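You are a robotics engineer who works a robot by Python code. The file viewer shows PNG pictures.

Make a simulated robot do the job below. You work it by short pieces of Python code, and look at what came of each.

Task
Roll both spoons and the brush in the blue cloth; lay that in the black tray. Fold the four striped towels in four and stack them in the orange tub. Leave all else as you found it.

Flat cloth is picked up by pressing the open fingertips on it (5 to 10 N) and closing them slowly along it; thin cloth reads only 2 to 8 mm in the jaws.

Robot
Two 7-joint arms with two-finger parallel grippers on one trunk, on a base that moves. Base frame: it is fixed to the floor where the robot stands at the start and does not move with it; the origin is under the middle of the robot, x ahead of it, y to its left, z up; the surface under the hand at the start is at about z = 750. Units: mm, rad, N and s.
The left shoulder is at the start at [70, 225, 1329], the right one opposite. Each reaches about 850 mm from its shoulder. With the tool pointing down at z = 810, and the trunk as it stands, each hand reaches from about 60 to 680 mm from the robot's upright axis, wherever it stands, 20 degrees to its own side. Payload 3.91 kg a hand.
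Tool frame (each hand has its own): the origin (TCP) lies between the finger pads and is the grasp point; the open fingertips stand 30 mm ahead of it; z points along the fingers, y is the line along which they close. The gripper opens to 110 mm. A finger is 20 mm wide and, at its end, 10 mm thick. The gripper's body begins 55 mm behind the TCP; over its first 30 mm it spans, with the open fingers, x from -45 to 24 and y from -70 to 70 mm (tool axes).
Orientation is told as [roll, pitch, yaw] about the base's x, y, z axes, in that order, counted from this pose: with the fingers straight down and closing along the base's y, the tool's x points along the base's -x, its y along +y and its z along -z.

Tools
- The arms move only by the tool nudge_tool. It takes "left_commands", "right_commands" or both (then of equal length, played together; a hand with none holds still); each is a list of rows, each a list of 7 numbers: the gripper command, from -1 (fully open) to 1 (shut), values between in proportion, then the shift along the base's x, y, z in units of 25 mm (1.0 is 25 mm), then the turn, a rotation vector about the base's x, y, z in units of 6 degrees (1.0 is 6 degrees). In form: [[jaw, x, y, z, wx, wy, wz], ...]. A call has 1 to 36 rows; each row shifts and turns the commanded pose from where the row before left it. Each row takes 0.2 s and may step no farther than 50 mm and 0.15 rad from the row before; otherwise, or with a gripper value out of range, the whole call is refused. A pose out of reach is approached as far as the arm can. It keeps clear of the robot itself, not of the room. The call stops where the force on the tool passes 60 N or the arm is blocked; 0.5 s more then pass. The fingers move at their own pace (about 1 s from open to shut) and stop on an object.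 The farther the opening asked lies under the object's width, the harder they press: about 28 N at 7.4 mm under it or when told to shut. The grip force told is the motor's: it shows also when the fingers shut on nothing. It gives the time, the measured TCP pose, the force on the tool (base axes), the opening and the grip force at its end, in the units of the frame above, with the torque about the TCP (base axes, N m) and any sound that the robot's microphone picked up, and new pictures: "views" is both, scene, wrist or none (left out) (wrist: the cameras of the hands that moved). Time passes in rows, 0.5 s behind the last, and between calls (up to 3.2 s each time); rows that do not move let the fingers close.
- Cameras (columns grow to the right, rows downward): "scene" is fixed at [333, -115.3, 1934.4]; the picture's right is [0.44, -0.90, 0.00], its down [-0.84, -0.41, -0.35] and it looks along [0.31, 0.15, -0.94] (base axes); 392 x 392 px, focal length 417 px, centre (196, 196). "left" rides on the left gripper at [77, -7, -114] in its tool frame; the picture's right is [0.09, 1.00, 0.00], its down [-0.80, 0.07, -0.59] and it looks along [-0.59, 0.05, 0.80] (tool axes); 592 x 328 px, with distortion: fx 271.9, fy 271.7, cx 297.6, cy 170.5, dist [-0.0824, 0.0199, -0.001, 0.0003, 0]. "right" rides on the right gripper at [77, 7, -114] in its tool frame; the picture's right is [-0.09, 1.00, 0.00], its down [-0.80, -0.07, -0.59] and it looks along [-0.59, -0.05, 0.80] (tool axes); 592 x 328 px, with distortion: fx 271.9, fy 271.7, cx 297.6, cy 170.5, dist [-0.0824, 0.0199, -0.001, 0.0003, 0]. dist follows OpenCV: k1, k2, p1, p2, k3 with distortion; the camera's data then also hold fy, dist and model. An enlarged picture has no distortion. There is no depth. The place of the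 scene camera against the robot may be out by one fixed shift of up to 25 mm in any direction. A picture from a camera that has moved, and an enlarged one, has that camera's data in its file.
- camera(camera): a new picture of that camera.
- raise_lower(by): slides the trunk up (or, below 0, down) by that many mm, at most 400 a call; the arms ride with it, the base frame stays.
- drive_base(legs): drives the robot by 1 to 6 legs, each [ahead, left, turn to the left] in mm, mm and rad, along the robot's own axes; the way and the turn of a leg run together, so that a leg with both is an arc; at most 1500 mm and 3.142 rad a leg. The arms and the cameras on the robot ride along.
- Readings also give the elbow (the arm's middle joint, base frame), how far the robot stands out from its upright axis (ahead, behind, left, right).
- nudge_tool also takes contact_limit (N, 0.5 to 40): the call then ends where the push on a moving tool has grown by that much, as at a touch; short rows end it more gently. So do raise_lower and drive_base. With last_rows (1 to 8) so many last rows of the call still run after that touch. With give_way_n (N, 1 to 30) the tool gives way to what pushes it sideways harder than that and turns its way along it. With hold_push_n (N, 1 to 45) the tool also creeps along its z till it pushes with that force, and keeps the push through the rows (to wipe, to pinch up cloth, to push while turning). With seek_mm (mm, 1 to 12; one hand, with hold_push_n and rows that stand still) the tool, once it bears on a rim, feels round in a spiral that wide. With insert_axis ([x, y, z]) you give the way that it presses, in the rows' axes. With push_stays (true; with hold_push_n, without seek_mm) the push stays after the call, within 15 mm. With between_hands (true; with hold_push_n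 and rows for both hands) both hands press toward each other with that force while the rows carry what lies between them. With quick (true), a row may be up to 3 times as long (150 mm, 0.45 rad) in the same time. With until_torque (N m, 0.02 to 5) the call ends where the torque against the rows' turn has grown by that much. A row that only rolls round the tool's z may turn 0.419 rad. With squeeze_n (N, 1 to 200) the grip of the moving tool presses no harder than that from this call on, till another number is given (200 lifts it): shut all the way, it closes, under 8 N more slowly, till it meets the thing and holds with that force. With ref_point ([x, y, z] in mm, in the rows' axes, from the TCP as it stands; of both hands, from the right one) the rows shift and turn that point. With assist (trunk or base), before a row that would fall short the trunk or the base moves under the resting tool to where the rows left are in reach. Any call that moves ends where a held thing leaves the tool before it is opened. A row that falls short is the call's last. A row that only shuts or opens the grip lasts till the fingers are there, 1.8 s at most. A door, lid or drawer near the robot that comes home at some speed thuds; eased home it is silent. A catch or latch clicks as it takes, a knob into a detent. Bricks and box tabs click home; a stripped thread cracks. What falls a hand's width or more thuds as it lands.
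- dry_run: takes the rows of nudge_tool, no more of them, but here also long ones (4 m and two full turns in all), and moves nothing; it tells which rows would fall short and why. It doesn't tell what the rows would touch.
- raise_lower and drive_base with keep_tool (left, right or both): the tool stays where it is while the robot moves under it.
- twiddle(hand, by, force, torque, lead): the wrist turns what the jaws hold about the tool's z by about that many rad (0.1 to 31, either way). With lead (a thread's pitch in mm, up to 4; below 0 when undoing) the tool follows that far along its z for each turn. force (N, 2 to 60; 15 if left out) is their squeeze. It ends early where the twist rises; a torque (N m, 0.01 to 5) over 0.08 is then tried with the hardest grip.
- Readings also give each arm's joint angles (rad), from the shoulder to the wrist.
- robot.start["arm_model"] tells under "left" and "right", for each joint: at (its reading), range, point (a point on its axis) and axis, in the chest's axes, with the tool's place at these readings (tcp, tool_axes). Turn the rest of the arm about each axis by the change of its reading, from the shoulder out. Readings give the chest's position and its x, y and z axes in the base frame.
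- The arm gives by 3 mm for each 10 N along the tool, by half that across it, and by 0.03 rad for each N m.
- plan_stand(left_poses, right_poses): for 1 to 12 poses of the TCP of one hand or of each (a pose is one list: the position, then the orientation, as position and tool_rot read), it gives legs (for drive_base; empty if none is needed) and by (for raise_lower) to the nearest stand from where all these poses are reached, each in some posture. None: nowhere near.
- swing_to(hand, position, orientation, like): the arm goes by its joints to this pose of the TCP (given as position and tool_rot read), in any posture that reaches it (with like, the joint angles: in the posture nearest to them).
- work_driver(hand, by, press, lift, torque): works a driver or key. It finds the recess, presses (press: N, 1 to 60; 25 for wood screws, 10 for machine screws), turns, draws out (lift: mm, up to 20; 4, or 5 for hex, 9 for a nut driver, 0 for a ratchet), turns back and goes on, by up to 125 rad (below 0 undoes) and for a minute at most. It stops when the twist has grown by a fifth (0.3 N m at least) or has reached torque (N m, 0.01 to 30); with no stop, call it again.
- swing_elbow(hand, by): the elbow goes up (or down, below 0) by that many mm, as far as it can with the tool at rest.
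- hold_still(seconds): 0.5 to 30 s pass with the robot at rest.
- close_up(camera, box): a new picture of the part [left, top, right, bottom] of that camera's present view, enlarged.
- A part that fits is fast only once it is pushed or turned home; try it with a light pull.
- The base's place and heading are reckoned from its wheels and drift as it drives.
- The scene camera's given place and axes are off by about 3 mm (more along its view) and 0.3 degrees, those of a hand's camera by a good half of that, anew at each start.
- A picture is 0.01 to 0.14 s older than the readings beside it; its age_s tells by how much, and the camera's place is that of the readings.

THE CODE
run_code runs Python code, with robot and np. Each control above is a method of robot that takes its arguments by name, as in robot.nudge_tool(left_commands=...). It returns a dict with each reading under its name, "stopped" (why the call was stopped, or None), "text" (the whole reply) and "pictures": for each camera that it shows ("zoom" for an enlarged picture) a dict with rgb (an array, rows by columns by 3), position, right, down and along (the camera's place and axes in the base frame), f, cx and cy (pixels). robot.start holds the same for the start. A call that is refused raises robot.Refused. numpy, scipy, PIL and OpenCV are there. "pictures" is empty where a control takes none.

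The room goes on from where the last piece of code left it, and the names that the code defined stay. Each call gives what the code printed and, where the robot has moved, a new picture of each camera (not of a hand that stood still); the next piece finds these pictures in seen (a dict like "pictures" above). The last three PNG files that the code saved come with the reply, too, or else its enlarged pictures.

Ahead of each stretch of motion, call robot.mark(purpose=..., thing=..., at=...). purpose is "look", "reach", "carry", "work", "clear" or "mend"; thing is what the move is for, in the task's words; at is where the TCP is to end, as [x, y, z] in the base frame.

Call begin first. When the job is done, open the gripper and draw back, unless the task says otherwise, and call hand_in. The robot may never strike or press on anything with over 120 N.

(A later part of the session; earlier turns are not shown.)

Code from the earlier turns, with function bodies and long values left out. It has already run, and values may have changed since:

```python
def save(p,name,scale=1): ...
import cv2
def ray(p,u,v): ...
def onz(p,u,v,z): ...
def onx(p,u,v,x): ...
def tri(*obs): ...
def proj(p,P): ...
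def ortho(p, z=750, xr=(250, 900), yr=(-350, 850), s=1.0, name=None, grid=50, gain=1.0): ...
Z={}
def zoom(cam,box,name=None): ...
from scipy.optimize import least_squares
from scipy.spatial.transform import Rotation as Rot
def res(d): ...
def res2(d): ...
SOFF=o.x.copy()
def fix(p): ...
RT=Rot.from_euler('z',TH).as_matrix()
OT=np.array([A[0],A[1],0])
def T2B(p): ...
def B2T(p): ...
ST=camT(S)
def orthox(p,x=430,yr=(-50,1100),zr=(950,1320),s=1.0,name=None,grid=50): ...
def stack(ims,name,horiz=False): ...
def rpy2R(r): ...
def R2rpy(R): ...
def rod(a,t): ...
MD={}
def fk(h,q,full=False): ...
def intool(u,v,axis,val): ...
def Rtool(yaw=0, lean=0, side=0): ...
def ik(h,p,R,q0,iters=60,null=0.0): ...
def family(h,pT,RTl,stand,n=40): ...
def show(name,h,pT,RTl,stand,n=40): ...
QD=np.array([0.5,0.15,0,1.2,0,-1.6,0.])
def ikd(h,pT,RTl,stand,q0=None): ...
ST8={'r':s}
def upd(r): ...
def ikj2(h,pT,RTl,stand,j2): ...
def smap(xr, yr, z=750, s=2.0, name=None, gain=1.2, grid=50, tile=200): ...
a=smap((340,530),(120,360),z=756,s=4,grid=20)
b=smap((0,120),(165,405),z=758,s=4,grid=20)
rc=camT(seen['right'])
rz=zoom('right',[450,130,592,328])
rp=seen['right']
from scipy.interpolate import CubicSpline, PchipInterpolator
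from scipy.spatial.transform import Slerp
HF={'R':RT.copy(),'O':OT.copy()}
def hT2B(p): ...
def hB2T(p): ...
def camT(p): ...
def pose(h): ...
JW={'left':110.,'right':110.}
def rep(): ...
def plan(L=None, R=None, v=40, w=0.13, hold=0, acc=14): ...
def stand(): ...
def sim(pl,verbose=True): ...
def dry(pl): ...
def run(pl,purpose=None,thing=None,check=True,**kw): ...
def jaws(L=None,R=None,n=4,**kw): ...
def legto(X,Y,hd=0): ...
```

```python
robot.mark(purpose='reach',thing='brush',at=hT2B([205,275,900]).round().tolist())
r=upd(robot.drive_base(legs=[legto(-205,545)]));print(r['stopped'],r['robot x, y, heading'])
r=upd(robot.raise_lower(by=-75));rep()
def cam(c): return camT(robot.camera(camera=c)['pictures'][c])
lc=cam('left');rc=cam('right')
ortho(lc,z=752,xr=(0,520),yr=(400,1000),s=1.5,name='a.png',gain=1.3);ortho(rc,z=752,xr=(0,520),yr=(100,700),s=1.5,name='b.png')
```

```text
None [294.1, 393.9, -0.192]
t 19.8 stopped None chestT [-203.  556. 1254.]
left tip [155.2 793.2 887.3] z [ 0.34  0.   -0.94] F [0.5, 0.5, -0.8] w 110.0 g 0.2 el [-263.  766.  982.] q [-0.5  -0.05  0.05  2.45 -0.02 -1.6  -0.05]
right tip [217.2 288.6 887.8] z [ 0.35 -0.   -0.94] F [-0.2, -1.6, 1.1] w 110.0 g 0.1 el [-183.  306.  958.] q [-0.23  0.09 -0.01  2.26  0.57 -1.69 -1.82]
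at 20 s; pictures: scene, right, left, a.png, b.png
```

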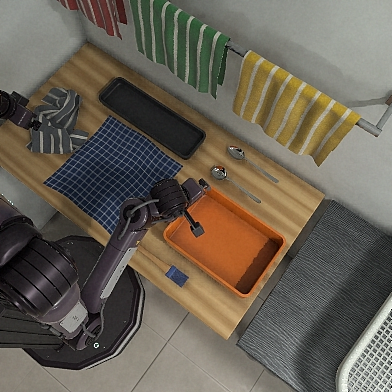

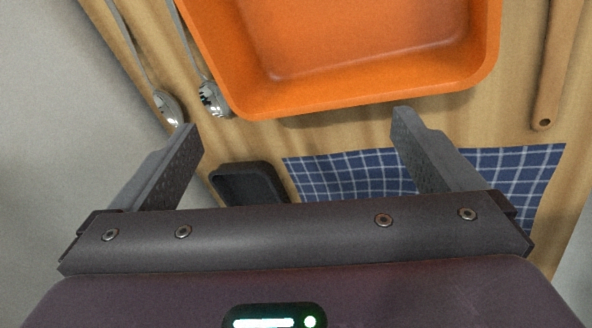

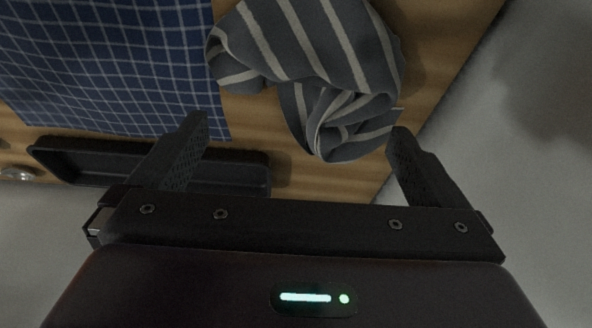

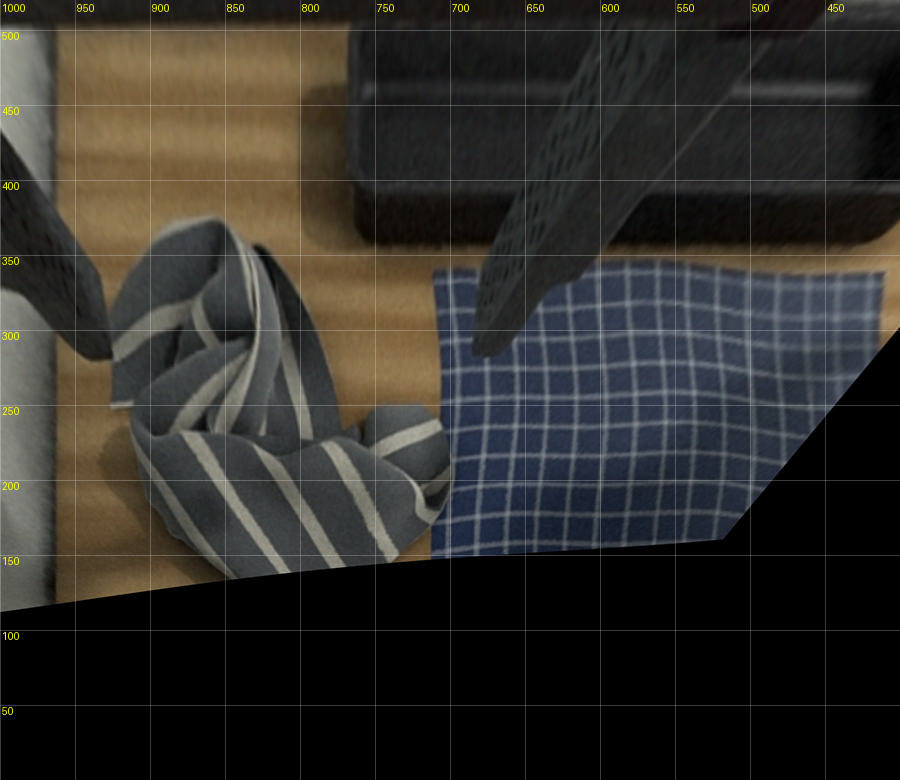

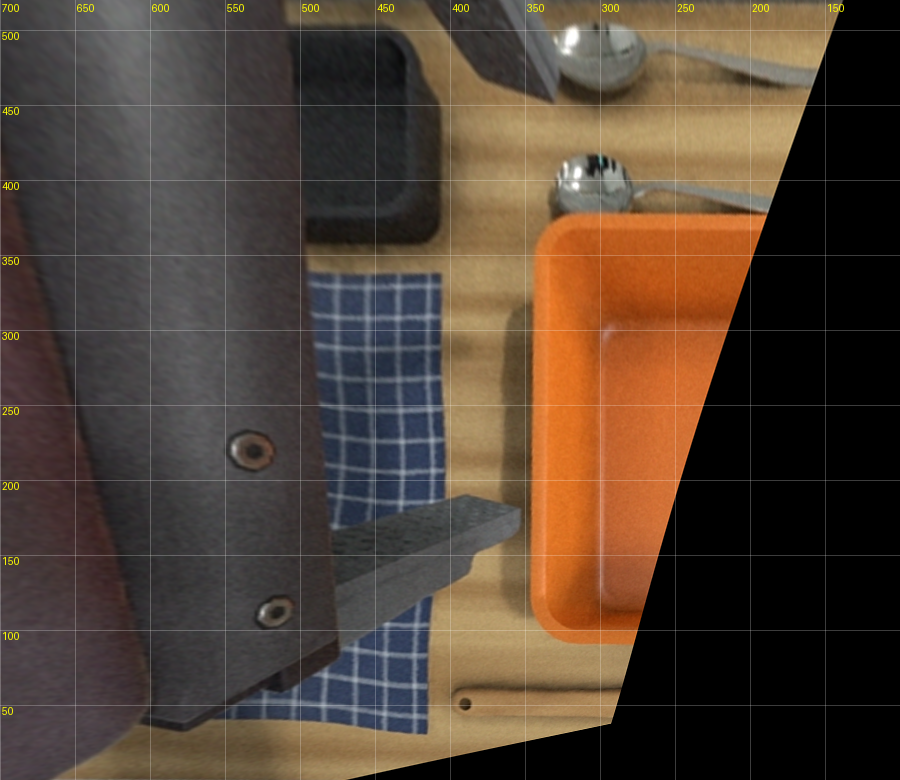

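```python
def raw(p,z,xr,yr,s=2): return np.array(ortho(p,z=z,xr=xr,yr=yr,s=s,grid=0).convert('L')).astype(np.float32)
def match(pa,pb,c,z=752,hw=22,sr=9,s=3):
    a=raw(pa,z,(c[0]-hw,c[0]+hw),(c[1]-hw,c[1]+hw),s);b=raw(pb,z,(c[0]-hw-sr,c[0]+hw+sr),(c[1]-hw-sr,c[1]+hw+sr),s)
    m=cv2.matchTemplate(cv2.GaussianBlur(b,(0,0),2),cv2.GaussianBlur(a,(0,0),2),cv2.TM_CCOEFF_NORMED);_,mx,_,(u,v)=cv2.minMaxLoc(m)
    return np.array([sr-v/s,sr-u/s]),mx
lz=camT(zoom('left',[0,0,300,165]));rz=camT(zoom('right',[270,70,592,248]))
data=[]
for nm,pb,cs in[('l',lz,[(x,y) for x in(200,250,320) for y in(540,600,690) if not(x==320 and y>600)]),('r',rz,[(x,y) for x in(45,90,230,280,325) for y in(420,455)])]:
    for c in cs:
        d,mx=match(Z['cl0'],pb,c);print(nm,c,d.round(1),round(mx,2))
        if mx>0.6:data.append((nm,pb,np.array(c,float),np.array(c)+d))
def f(x):
    r=[]
    for nm,pb,c,m in data:
        a=onz(Z['cl0'],*proj(Z['cl0'],[*c,752]),x[3]);b=onz(pb,*proj(pb,[*m,752]),x[3])
        r.append(Rot.from_euler('z',x[2]/1000).apply(a-[200,550,0])[:2]+[200,550]+x[:2]-b[:2])
    return np.concatenate(r)
o=least_squares(f,[0,0,0,752.]);print(o.x,o.fun.round(1))
```

```text
l (200, 540) [6.7 8. ] 0.92
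l (200, 600) [7.  7.3] 0.88
l (200, 690) [8.  5.3] 0.73
l (250, 540) [6. 8.] 0.92
l (250, 600) [6.3 7. ] 0.96
l (250, 690) [7.  5.3] 0.89
l (320, 540) [5. 7.] 0.96
l (320, 600) [5.3 6. ] 0.68
r (45, 420) [2.3 4.3] 0.97
r (45, 455) [2.7 4.3] 0.98
r (90, 420) [2.7 3.7] 0.96
r (90, 455) [3.  3.7] 0.66
r (230, 420) [3.7 2. ] 0.97
r (230, 455) [4.  2.3] 0.96
r (280, 420) [4.  1.3] 0.92
r (280, 455) [4.3 1.7] 0.87
r (325, 420) [4.3 1.3] 0.97
r (325, 455) [4.7 1.3] 0.97
[  6.05784972   4.23281388 -15.90754829 749.7272796 ] [-1.8 -0.7 -1.2 -0.4 -0.7  0.9 -1.5 -1.5 -0.9 -0.9 -0.1  0.1 -1.  -1.6
 -0.4 -1.   2.7  1.2  2.9  1.   2.1  1.2  2.3  1.   0.1  0.7  0.4  0.1
 -0.5  0.5 -0.3 -0.  -1.1 -0.2 -0.9 -0.4]
at 20 s; pictures: 033_zoom.png, 034_zoom.png
```

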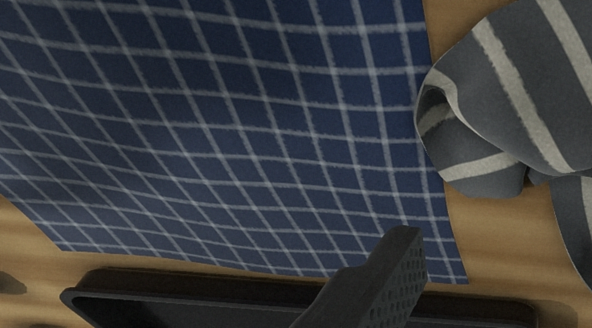

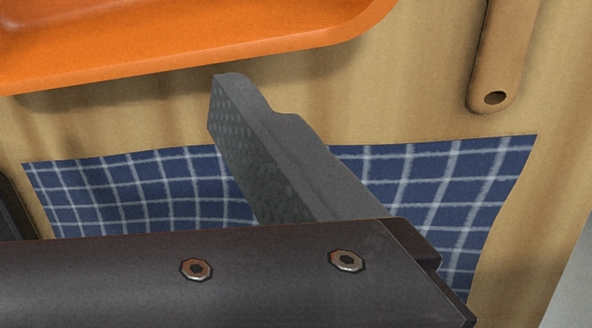

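```python
def correct(d,th,c=(200,550)):
    c=np.array([c[0],c[1],0.]);Rz=Rot.from_euler('z',th).as_matrix()
    HF['O']=HF['R']@(c+np.array([d[0],d[1],0])-Rz@c)+HF['O'];HF['R']=HF['R']@Rz
correct((5.2,4.3),-0.012)
pl=plan(R=[((90,285,872),Rtool(86,6),60),((52,283,820),Rtool(90,0),42),((52,283,785),None,42)])
sim(pl);print(dry(pl))
run(pl,'reach','brush');rep()
rc=cam('right');ortho(rc,z=757,xr=(0,110),yr=(200,430),s=4,grid=20,name='a.png')
```

```text
right rows 8 maxerr 0.3 margin 0.07 elbowY 271.0 307.0 qend [-0.63  0.05  0.    2.27  0.54 -1.65 -2.07]
every row is in reach
t 21.8 stopped None chestT [-209.  547. 1253.]
left tip [147.1 788.5 886.7] z [ 0.34  0.01 -0.94] F [0.4, 0.8, -0.8] w 110.0 g 0.0 el [-269.  756.  981.] q [-0.5  -0.05  0.05  2.45 -0.02 -1.6  -0.05]
right tip [ 51.7 283.6 784.1] z [-0.  0. -1.] F [0.2, -0.3, 2.4] w 42.0 g 0.1 el [-299.  310. 1002.] q [-0.64  0.04  0.01  2.28  0.53 -1.65 -2.07]
at 22 s; pictures: scene, right, a.png
```

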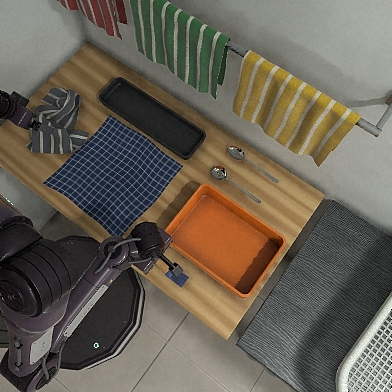

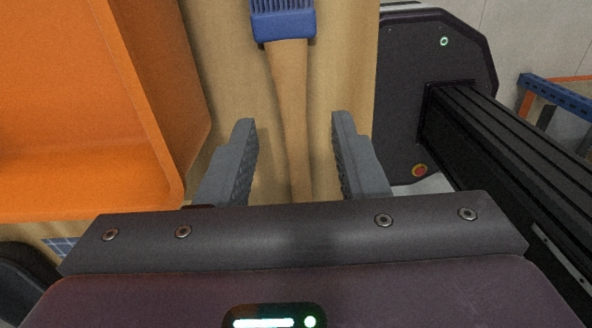

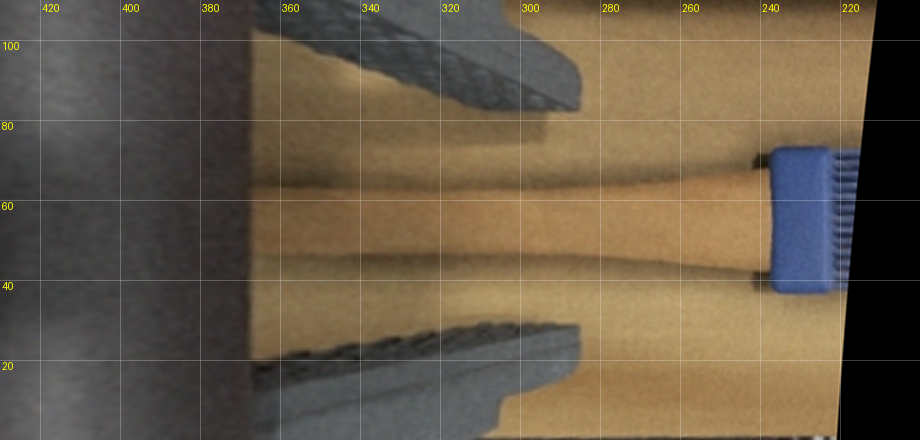

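```python
pl=plan(R=[((52,283,758),None,36,12),((52,283,744),None,36,1.6)])
r=run(pl,'reach','brush',contact_limit=5);rep();print(r['text'][:600])
```

```text
STOP stopped in row 11 (right hand): the force on the tool changed by as much as was asked; the commanded pose now lies on the row's line, as far along as the tool got
t 24.9 stopped stopped in row 11 (right hand): the force on the tool changed by as much as was asked; the commanded pose now lies on the row's line, as far along as the tool got chestT [-209.  548. 1253.]
left tip [146.7 788.5 886.6] z [ 0.34  0.01 -0.94] F [0.4, 0.8, -0.9] w 110.0 g 0.2 el [-270.  756.  981.] q [-0.5  -0.05  0.05  2.45 -0.02 -1.6  -0.05]
right tip [ 52.3 283.  750.1] z [ 0. -0. -1.] F [-0.6, 1.0, 2.5] w 35.6 g 0.1 el [-297.  332.  999.] q [-0.63 -0.04  0.04  2.18  0.51 -1.54 -2.12]
time: 24.9
left_position: [678.2, 556.0, 914.8]
left_tool_rot: [0.0, -0.347, -0.183]
left_ft_force: [0.4, 0.8, -0.9]
left_torque: [-0.06, 0.06, 0.01]
left_gripper_width: 110.0
left_grip_force: 0.2
left_joint angles: [-0.501, -0.054, 0.049, 2.447, -0.017, -1.597, -0.052]
left_elbow: [273.0, 606.0, 981.0]
right_position: [494.2, 78.0, 780.1]
right_tool_rot: [0.0, 0.002, 1.37]
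right_ft_force: [-0.6, 1.0, 2.5]
right_torque: [-0.07, 0.03, -0.07]
right_gripper_width: 35.6
right_grip_force: 0.1
right_joint angles: [-0.628, -0.038, 0.035, 2.176, 0.511, -1.543, -2.117]
right_elbow: [162.0, 196.0, 999.0
at 25 s; pictures: scene, right
```

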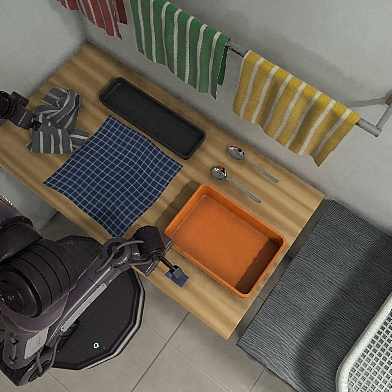

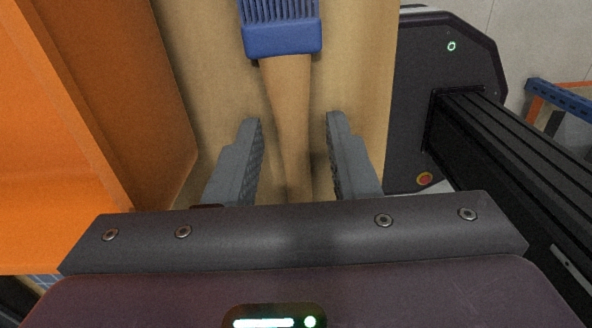

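```python
robot.mark(purpose='reach',thing='brush',at=hT2B([52,283,781]).round().tolist())
r=upd(robot.nudge_tool(right_commands=[[1,0,0,0.04,0,0,0]]+[[1,0,0,0,0,0,0]]*4,squeeze_n=20));JW['right']=0;rep()
assert 10<r['right_gripper_width']<24
pl=plan(R=[((52,290,782),None,0,25),((75,440,800),None,0),((195,535,782),Rtool(94,0),0),((199,538,762),None,0,12),((199,538,753),None,0,4)])
sim(pl);run(pl,'carry','brush');rep()
```

```text
t 26.9 stopped None chestT [-209.  548. 1253.]
left tip [147.  788.5 886.6] z [ 0.34  0.01 -0.94] F [0.3, 0.8, -0.7] w 110.0 g 0.0 el [-270.  756.  981.] q [-0.5  -0.05  0.05  2.45 -0.02 -1.6  -0.05]
right tip [ 52.  282.7 751.1] z [-0.  0. -1.] F [-0.4, 1.0, 3.2] w 19.6 g 16.7 el [-296.  335.  999.] q [-0.63 -0.05  0.04  2.18  0.51 -1.55 -2.13]
right rows 15 maxerr 0.3 margin 0.2 elbowY 231.0 342.0 qend [ 0.08 -0.02 -0.64  1.59  0.37 -1.68 -1.35]
t 30.2 stopped None chestT [-208.  548. 1253.]
left tip [147.1 789.1 886.4] z [ 0.34  0.01 -0.94] F [0.4, 0.6, -0.9] w 110.0 g 0.1 el [-271.  756.  982.] q [-0.5  -0.05  0.05  2.45 -0.02 -1.6  -0.05]
right tip [199.4 538.5 752.5] z [ 0.  0. -1.] F [0.4, -0.8, 1.2] w 19.6 g 17.0 el [-100.  340.  956.] q [ 0.07 -0.01 -0.64  1.61  0.33 -1.68 -1.31]
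at 30 s; pictures: scene, right
```

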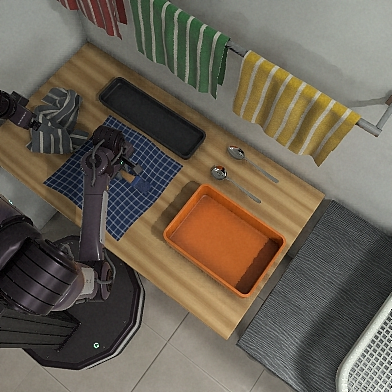

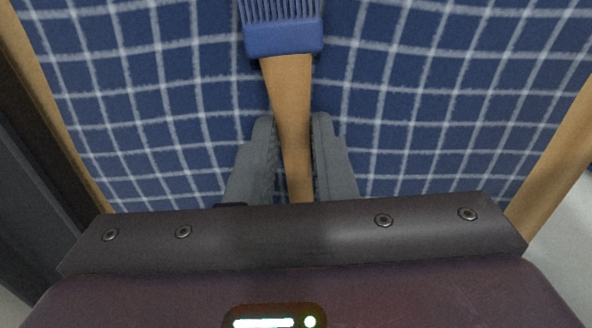

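```python
robot.mark(purpose='clear',thing='brush',at=hT2B([199,538,820]).round().tolist())
jaws(R=32,n=1)
pl=plan(R=[((200,537,790),None,32,25),((350,385,820),Rtool(90,0),32),((377,255,800),None,32),((377,246,783),None,32,15)])
sim(pl);run(pl,'reach','spoon');rep()
CB={'right':np.array([0,2.,0]),'left':np.zeros(3)}
def cam(c):
    p=camT(robot.camera(camera=c)['pictures'][c])
    if c!='scene':p['position']=p['position']+pose(c)[1]@CB[c]
    return p
def zcam(c,box):
    p=camT(zoom(c,box))
    if c!='scene':p['position']=p['position']+pose(c)[1]@CB[c]
    return p
rc=cam('right');a=ortho(rc,z=763,xr=(330,510),yr=(150,350),s=3.5,grid=20)
b=smap((140,340),(400,710),z=756,s=2.3,grid=20);stack([a,b],'a.png')
```

```text
right rows 14 maxerr 0.4 margin 0.19 elbowY 302.0 344.0 qend [ 0.49  0.08  0.13  1.13  0.13 -1.63 -1.83]
t 34.1 stopped None chestT [-207.  547. 1253.]
left tip [147.1 788.2 886.6] z [ 0.34  0.01 -0.94] F [0.5, 0.6, -0.8] w 110.0 g 0.1 el [-272.  755.  982.] q [-0.51 -0.06  0.05  2.45 -0.02 -1.59 -0.05]
right tip [376.2 245.5 782.1] z [-0.   -0.01 -1.  ] F [-0.4, -0.8, 1.2] w 32.4 g 0.0 el [ 17. 300. 996.] q [ 0.47  0.08  0.13  1.17  0.05 -1.65 -1.76]
at 34 s; pictures: scene, right, a.png
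```

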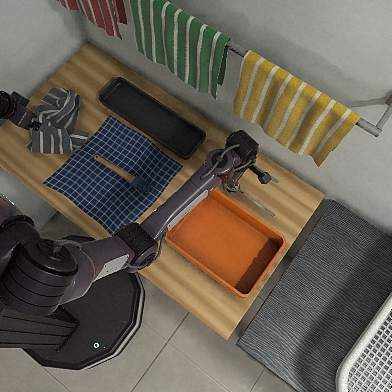

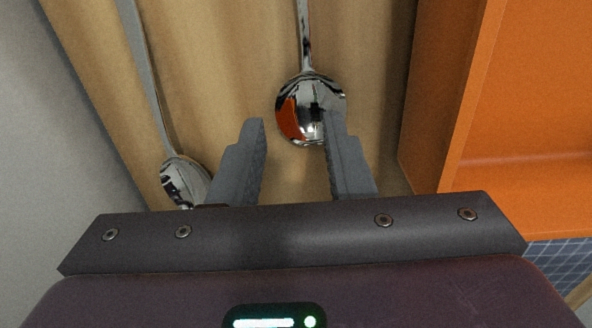

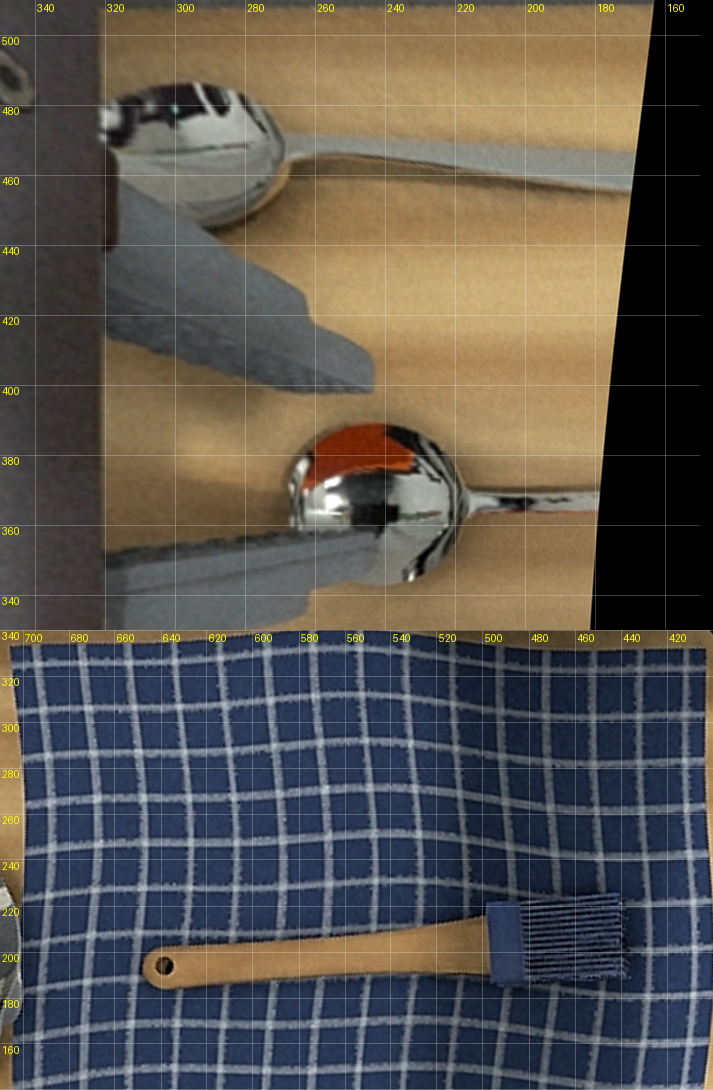

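```python
o=pl['right'];print((o['P']+30*o['Q'].as_matrix()[:,:,2]).round(1))
print(np.round(o['rows'],2))
print(ST8['r']['text'])
smap((0,530),(0,420),z=752,s=1.8,name='a.png')
ortho(Z['ref'],z=752,xr=(0,530),yr=(0,420),s=1.8,name='b.png')
```

```text
[[199.4 538.5 752.9]
 [199.5 538.4 763.1]
 [199.8 537.5 784.9]
 [214.3 525.  801.4]
 [243.  502.2 809. ]
 [271.9 477.8 813.6]
 [299.9 451.9 816.8]
 [325.7 423.9 818.9]
 [347.  392.2 820. ]
 [359.  356.  819. ]
 [367.9 319.1 815.6]
 [374.3 283.8 809.6]
 [376.9 260.  802.4]
 [377.  249.7 792.3]
 [377.  246.  783. ]]
[[ 0.42  0.   -0.    0.41  0.    0.    0.  ]
 [ 0.42  0.01 -0.04  0.87  0.    0.    0.  ]
 [ 0.42  0.47 -0.61  0.66 -0.    0.   -0.13]
 [ 0.42  0.94 -1.12  0.3  -0.    0.   -0.11]
 [ 0.42  0.94 -1.19  0.19 -0.    0.   -0.09]
 [ 0.42  0.89 -1.24  0.13 -0.    0.   -0.09]
 [ 0.42  0.79 -1.3   0.08 -0.    0.   -0.09]
 [ 0.42  0.58 -1.41  0.04 -0.    0.   -0.11]
 [ 0.42  0.18 -1.51 -0.04 -0.    0.   -0.03]
 [ 0.42  0.05 -1.52 -0.14  0.    0.    0.  ]
 [ 0.42 -0.03 -1.43 -0.24  0.    0.    0.  ]
 [ 0.42 -0.09 -0.95 -0.29  0.    0.    0.  ]
 [ 0.42 -0.08 -0.41 -0.4   0.    0.    0.  ]
 [ 0.42 -0.03 -0.15 -0.37  0.    0.    0.  ]]
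time: 34.1
left_position: [678.5, 555.6, 914.8]
left_tool_rot: [0.0, -0.347, -0.183]
left_ft_force: [0.5, 0.6, -0.8]
left_torque: [-0.03, 0.08, 0.0]
left_gripper_width: 110.0
left_grip_force: 0.1
left_joint angles: [-0.508, -0.056, 0.049, 2.454, -0.017, -1.593, -0.054]
left_elbow: [271.0, 606.0, 982.0]
right_position: [804.1, -23.7, 812.1]
right_tool_rot: [0.002, 0.005, 1.374]
right_ft_force: [-0.4, -0.8, 1.2]
right_torque: [0.17, 0.05, -0.19]
right_gripper_width: 32.4
right_grip_force: 0.0
right_joint angles: [0.471, 0.079, 0.133, 1.171, 0.049, -1.646, -1.763]
right_elbow: [463.0, 102.0, 996.0]
right joints allow a turn about the tool's z of: [6.283, -2.793]
trunk travel left (down, up): [-749.0, 191.0]
robot x, y, heading: [294.2, 394.0, -0.192]
stands out: [640.0, 260.0, 300.0, 410.0]
chest position: [293.6, 388.6, 1253.4]
chest axes: [[0.9829, -0.1842, -0.0029], [0.1842, 0.9829, 0.0004], [0.0028, -0.0009, 1.0]]
at 34 s; pictures: a.png, b.png
```

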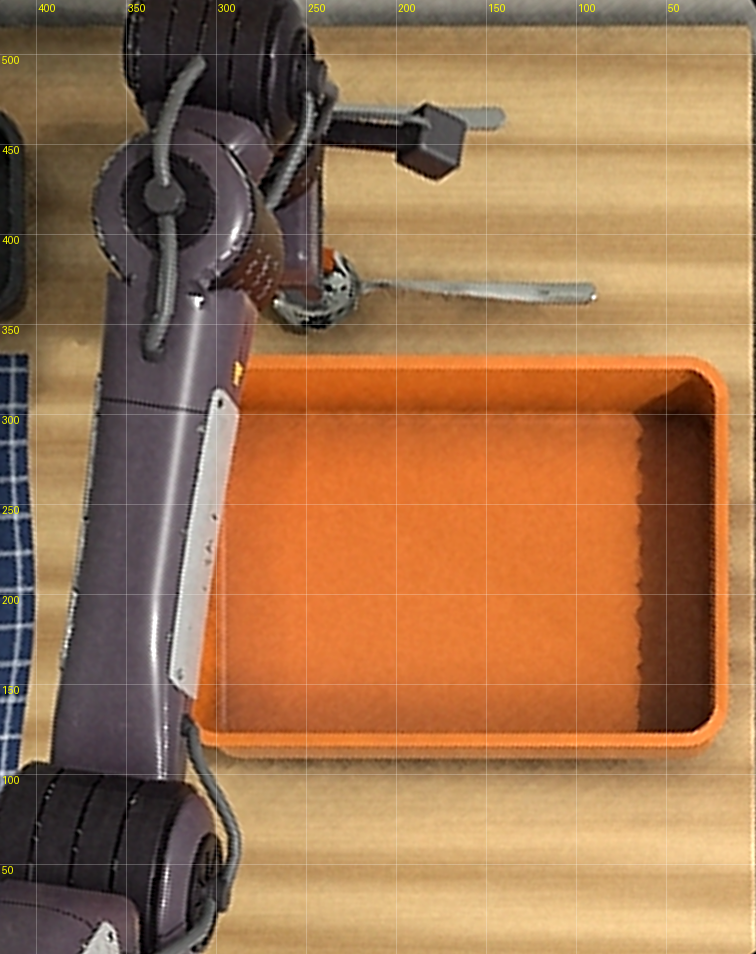

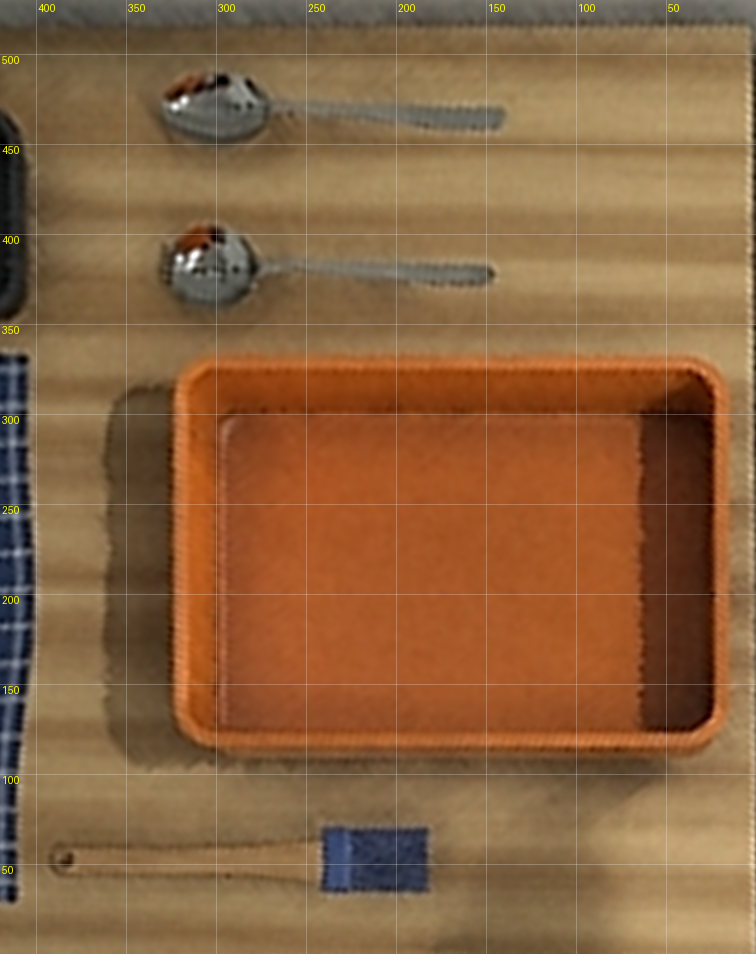

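```python
pl=plan(R=[((367,192,780),Rtool(90,0),32,20),((366.5,188,754),None,30,12)])
sim(pl);run(pl,'reach','spoon');rep()
rc=cam('right');ortho(rc,z=764,xr=(320,420),yr=(100,290),s=4,grid=20,name='a.png')
```

```text
right rows 6 maxerr 0.4 margin 0.37 elbowY 281.0 299.0 qend [ 0.49  0.13  0.25  1.05  0.01 -1.55 -1.84]
t 35.7 stopped None chestT [-207.  547. 1253.]
left tip [147.2 788.  886.8] z [ 0.34  0.01 -0.94] F [0.6, 0.7, -0.8] w 110.0 g 0.1 el [-272.  755.  982.] q [-0.51 -0.06  0.05  2.45 -0.02 -1.59 -0.05]
right tip [366.7 187.6 754.1] z [ 0.  0. -1.] F [-0.6, -0.1, 2.6] w 29.6 g 0.0 el [ 17. 282. 998.] q [ 0.47  0.13  0.26  1.08 -0.01 -1.56 -1.83]
at 36 s; pictures: scene, right, a.png
```

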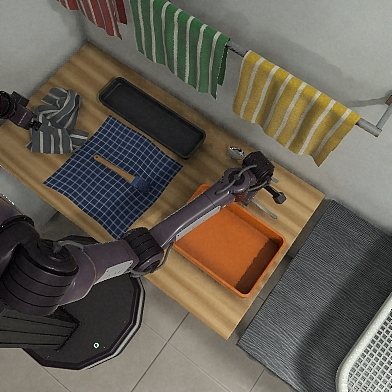

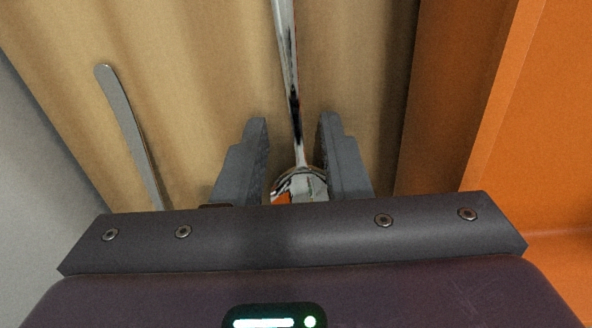

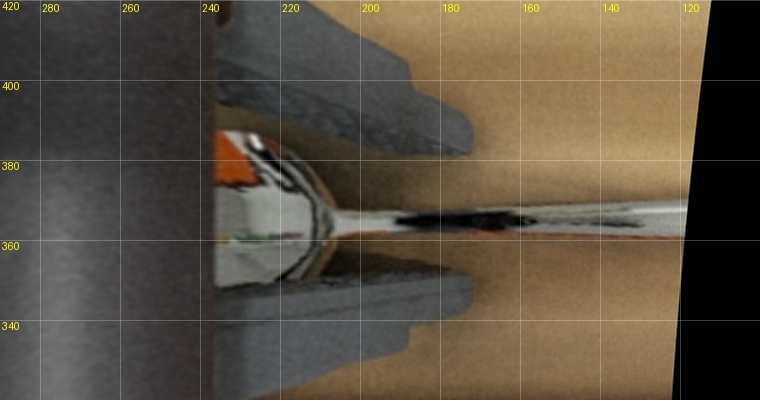

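```python
old=ST8['zs']
a=ortho(old,z=754,xr=(320,500),yr=(40,340),s=3,grid=20,gain=1.2);b=smap((320,500),(40,340),z=754,s=3,grid=20);stack([a,b],'a.png')
save(zoom('right',[200,0,400,220]),'b.png',1.6)
```

```text
at 36 s; pictures: a.png, b.png
```

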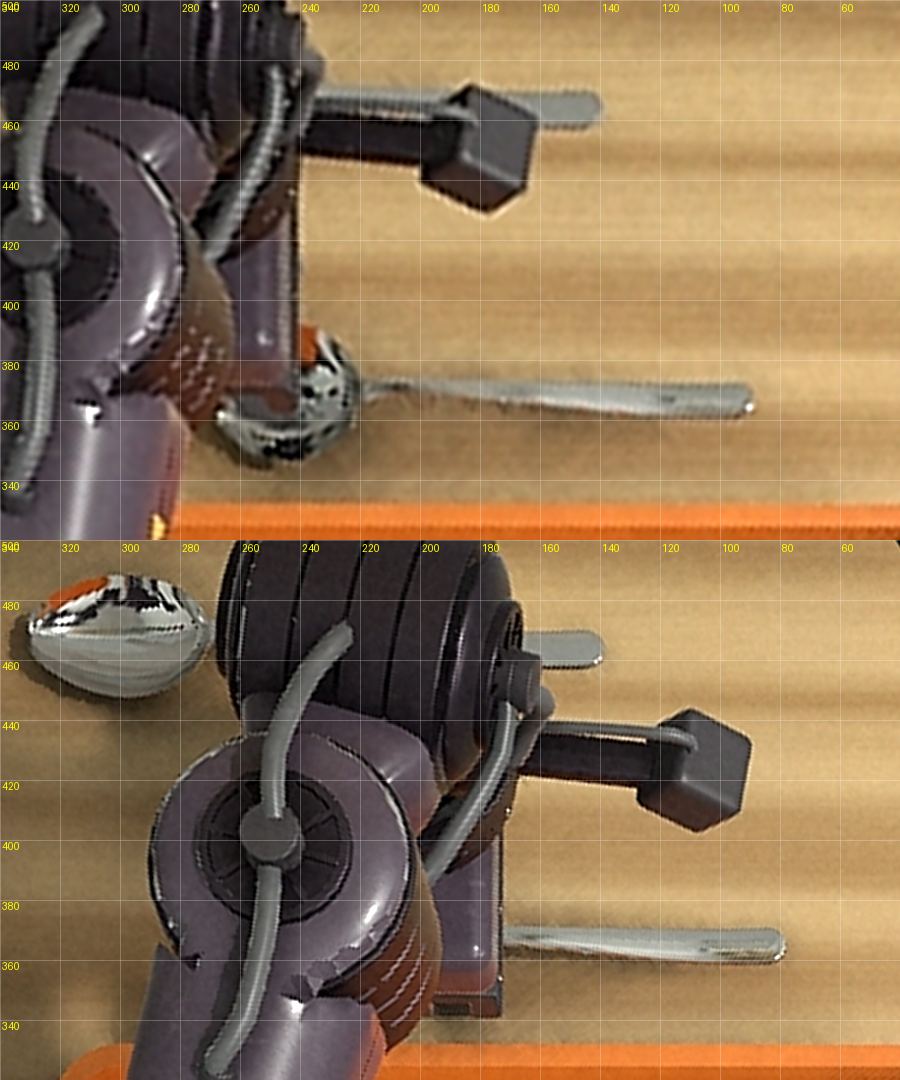

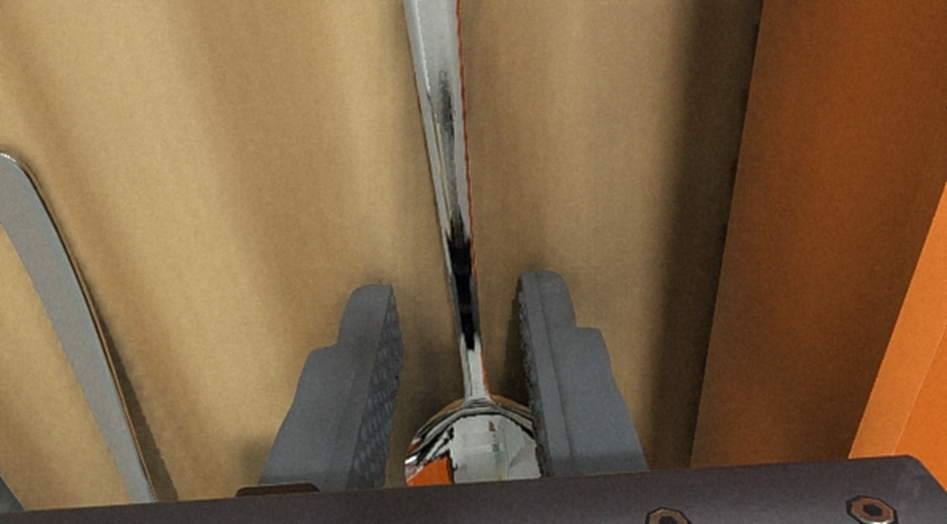

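```python
robot.mark(purpose='reach',thing='spoon',at=hT2B([366,188,784]).round().tolist())
r=jaws(R=0,n=5,squeeze_n=20);print(r['right_gripper_width'],r['right_grip_force'])
assert 2<r['right_gripper_width']<12
pl=plan(R=[((363,194,792),None,0,22),((346,400,805),None,0),((300,492,803),None,0),((229,592,783),Rtool(93,0),0),((226.3,595,765),None,0,10),((226.3,595,756),None,0,4)])
sim(pl);run(pl,'carry','spoon');rep()
rc=cam('right');ortho(rc,z=760,xr=(160,280),yr=(480,680),s=4,grid=20,name='a.png')
```

```text
4.8 16.9
right rows 19 maxerr 0.2 margin 0.24 elbowY 281.0 380.0 qend [ 0.21 -0.15 -0.66  1.39  0.25 -1.65 -1.18]
t 45.3 stopped None chestT [-207.  548. 1254.]
left tip [147.1 789.2 886.4] z [ 0.34  0.01 -0.94] F [1.5, 0.5, -1.2] w 110.0 g 0.0 el [-272.  755.  982.] q [-0.51 -0.06  0.05  2.45 -0.02 -1.59 -0.05]
right tip [226.3 594.7 755.9] z [-0. -0. -1.] F [1.1, -0.2, 1.6] w 5.2 g 17.3 el [ 135.  332. 1124.] q [ 1.13  0.06 -1.65  1.19 -1.3  -0.37  1.07]
at 45 s; pictures: scene, right, a.png
```

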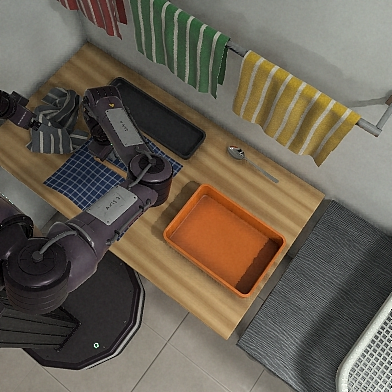

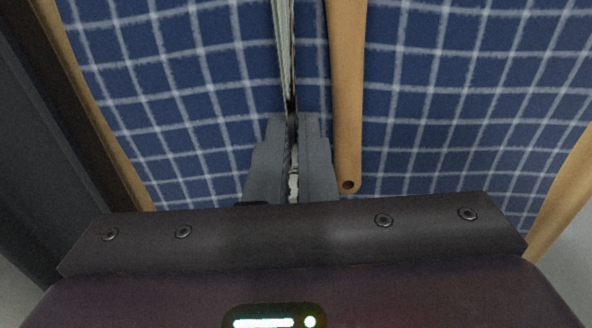

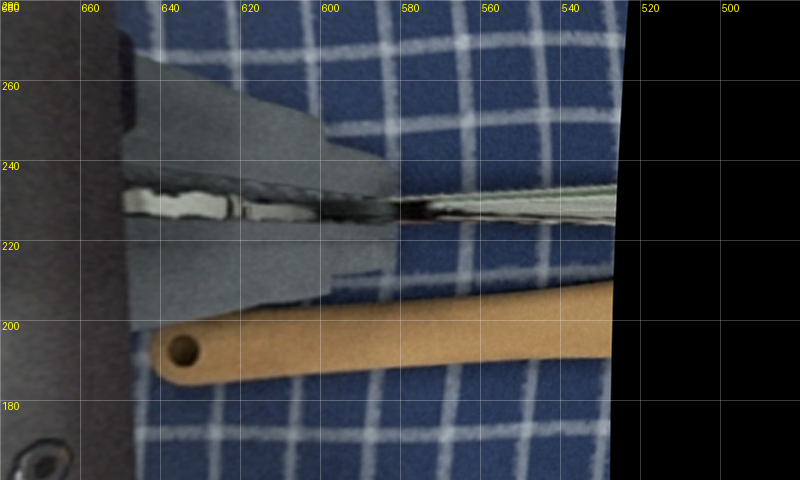

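```python
robot.mark(purpose='clear',thing='spoon',at=hT2B([226,595,825]).round().tolist())
jaws(R=15,n=1)
pl=plan(R=[((227,594,792),None,15,20),((330,450,815),Rtool(90,4),28),((440,290,805),Rtool(90,12),28),((460,243,783),None,28,18)])
sim(pl);run(pl,'reach','spoon');rep()
rc=cam('right');a=ortho(rc,z=766,xr=(420,520),yr=(150,350),s=3.5,grid=20)
b=smap((140,340),(400,710),z=756,s=2.3,grid=20);stack([a,b],'a.png')
```

```text
right rows 16 maxerr 0.3 margin 0.07 elbowY 196.0 334.0 qend [ 1.27  0.44 -1.68  0.57 -1.01  0.01  0.18]
t 50.4 stopped None chestT [-206.  547. 1256.]
left tip [147.1 788.  886.7] z [ 0.34  0.01 -0.94] F [1.7, 0.7, -1.2] w 110.0 g 0.1 el [-273.  755.  985.] q [-0.51 -0.06  0.05  2.45 -0.02 -1.58 -0.05]
right tip [459.5 243.2 782.2] z [ 0.21  0.   -0.98] F [-1.3, -1.0, 0.9] w 27.2 g 0.1 el [ 134.  211. 1190.] q [ 1.35  0.46 -1.94  0.7  -0.91  0.14  0.38]
at 51 s; pictures: scene, right, a.png
```

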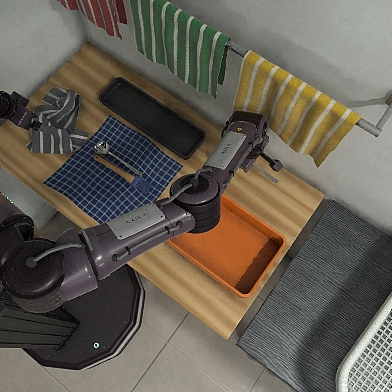

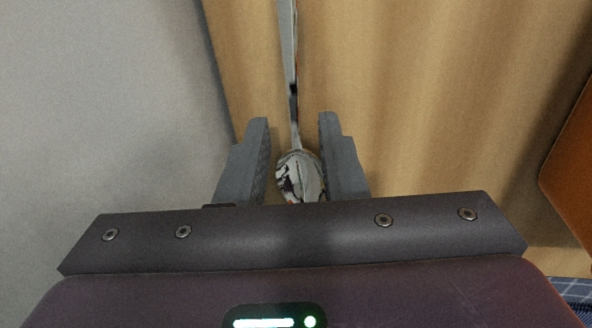

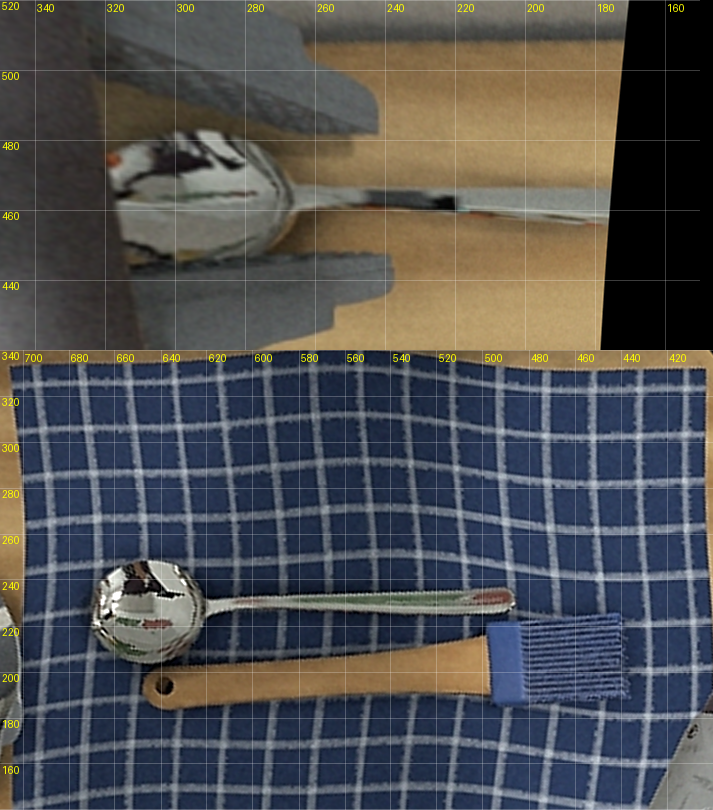

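```python
pl=plan(R=[((464.5,243,759.5),None,26,10)])
run(pl,'reach','spoon')
r=jaws(R=0,n=5,squeeze_n=20);print(r['right_gripper_width'],r['right_grip_force'],pose('right')[0])
assert 2<r['right_gripper_width']<12
pl=plan(R=[((455,246,792),None,0,22),((365,390,815),None,0),((300,495,812),None,0),((229,588,797),Rtool(93.5,8),0),((226.5,591,780),None,0,10),((226.5,591,771),None,0,4)])
sim(pl);run(pl,'carry','spoon');rep()
rc=cam('right');ortho(rc,z=768,xr=(160,280),yr=(480,680),s=4,grid=20,name='a.png')
```

```text
5.6 16.9 [465.5489295  243.90582467 759.94685848]
right rows 18 maxerr 0.3 margin 0.2 elbowY 176.0 321.0 qend [ 1.24  0.09 -1.81  1.37 -1.21 -0.41  1.22]
t 58.3 stopped None chestT [-207.  548. 1253.]
left tip [147.1 789.1 886.4] z [ 0.34  0.01 -0.94] F [1.0, 1.3, -0.9] w 110.0 g 0.1 el [-271.  756.  982.] q [-0.51 -0.06  0.05  2.45 -0.02 -1.6  -0.05]
right tip [226.4 590.  771. ] z [ 0.15  0.   -0.99] F [-1.0, -1.1, 1.3] w 5.6 g 16.7 el [ 149.  319. 1158.] q [ 1.27  0.09 -1.83  1.41 -1.2  -0.4   1.25]
at 58 s; pictures: scene, right, a.png
```

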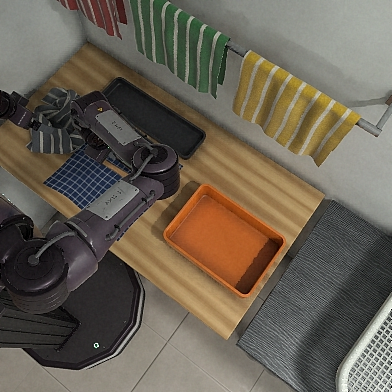

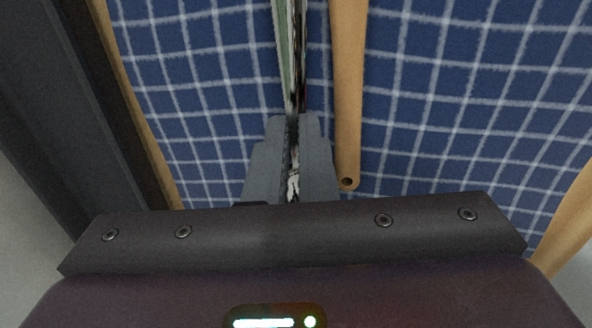

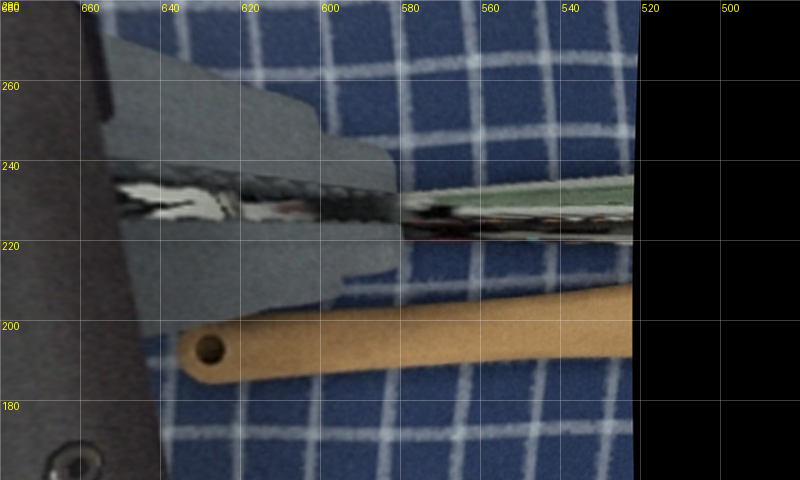

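```python
robot.mark(purpose='carry',thing='spoon',at=hT2B([224,590,799]).round().tolist())
run(plan(R=[((224.5,590,769.5),None,0,3)]),check=False)
robot.mark(purpose='clear',thing='spoon',at=hT2B([224,590,830]).round().tolist())
jaws(R=16,n=2)
pl=plan(R=[((223,589,800),None,16,20),((290,475,805),Rtool(90,0),40),((303,455,780),None,40,18)],
        L=[((175,770,870),Rtool(-20,15),95),((290,670,815),Rtool(-85,0),45),((305,657,780),Rtool(-90,0),40,18)])
sim(pl);run(pl,'reach','blue cloth');rep()
a=ortho(cam('right'),z=752,xr=(170,370),yr=(390,720),s=3,grid=20);b=ortho(cam('left'),z=752,xr=(170,370),yr=(390,720),s=3,grid=20,gain=1.4);stack([a,b],'a.png')
smap((140,340),(400,710),z=760,s=3,grid=20,name='b.png')
```

```text
left rows 19 maxerr 0.4 margin 0.07 elbowY 733.0 763.0 qend [ 0.3  -0.11 -0.14  1.38 -0.47 -1.71 -0.96]
right rows 19 maxerr 0.4 margin 0.2 elbowY 244.0 321.0 qend [ 1.33  0.35 -1.8   1.25 -1.2  -0.12  0.91]
Traceback (most recent call last):
  File "code31", line 8, in <module>
    sim(pl);run(pl,'reach','blue cloth');rep()
            ~~~^^^^^^^^^^^^^^^^^^^^^^^^^
  File "code18", line 82, in run
    if 'every row is in reach' not in t: raise RuntimeError(t)
                                         ^^^^^^^^^^^^^^^^^^^^^
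RuntimeError: left hand would fall short: row 4, 5, 6, 7, 8, 9, 10, 11, 12, 13, 14, 15, 16 (row 4: the arm would meet the robot's body; short by 4.0 mm and 0.035 rad; another posture of the arm reaches the last pose; with assist the robot looks for a place from which the rows are in reach)
at 60 s; pictures: scene, right
```

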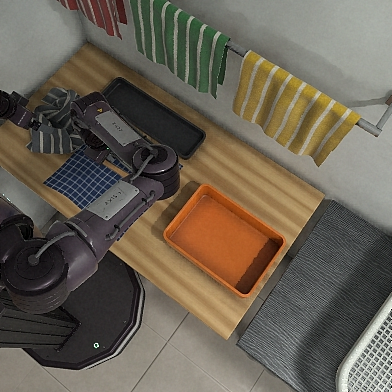

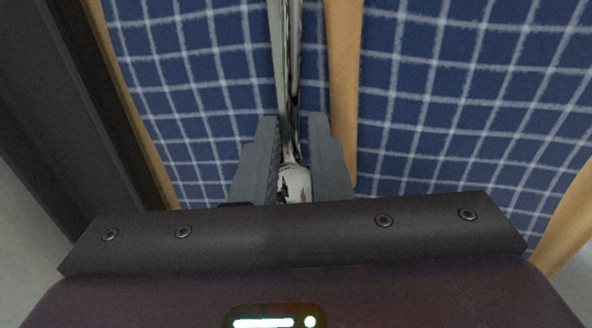

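```python
Rw=[((223,589,800),None,16,20),((290,475,805),Rtool(90,0),40),((303,455,780),None,40,18)]
for Lw in ([((180,792,870),Rtool(-15,17),95),((290,700,815),Rtool(-80,0),45),((305,657,780),Rtool(-90,0),40,18)],
           [((200,800,860),Rtool(-10,17),95),((290,720,815),Rtool(-70,0),45),((305,657,780),Rtool(-90,0),40,18)]):
    pl=plan(R=Rw,L=Lw);print(dry(pl))
```

```text
every row is in reach
every row is in reach
at 60 s; pictures: scene
```

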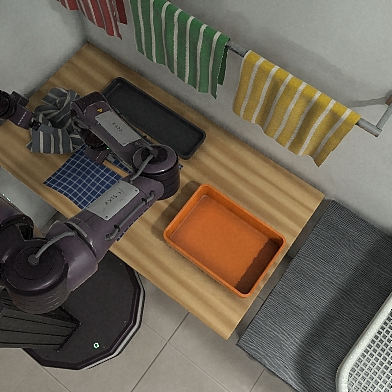

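```python
pl=plan(R=Rw,L=[((190,795,865),Rtool(-15,17),95),((290,710,815),Rtool(-76,0),45),((305,657,780),Rtool(-90,0),40,18)])
run(pl,'reach','blue cloth');rep()
a=ortho(cam('right'),z=752,xr=(170,370),yr=(390,720),s=3,grid=20);b=ortho(cam('left'),z=752,xr=(170,370),yr=(390,720),s=3,grid=20,gain=1.4);stack([a,b],'a.png')
smap((140,340),(400,710),z=760,s=3,grid=20,name='b.png')
```

```text
t 64.9 stopped None chestT [-205.  547. 1254.]
left tip [304.2 656.  781.1] z [ 0.  0. -1.] F [-1.6, 0.8, 0.6] w 40.0 g 0.1 el [-44. 740. 973.] q [ 0.28 -0.11 -0.14  1.42 -0.48 -1.72 -0.95]
right tip [303.2 454.8 780.6] z [-0.  0. -1.] F [-0.9, -0.9, 2.4] w 40.8 g 0.1 el [ 143.  239. 1184.] q [ 1.34  0.37 -1.82  1.28 -1.19 -0.12  0.93]
at 65 s; pictures: scene, right, left, a.png, b.png
```

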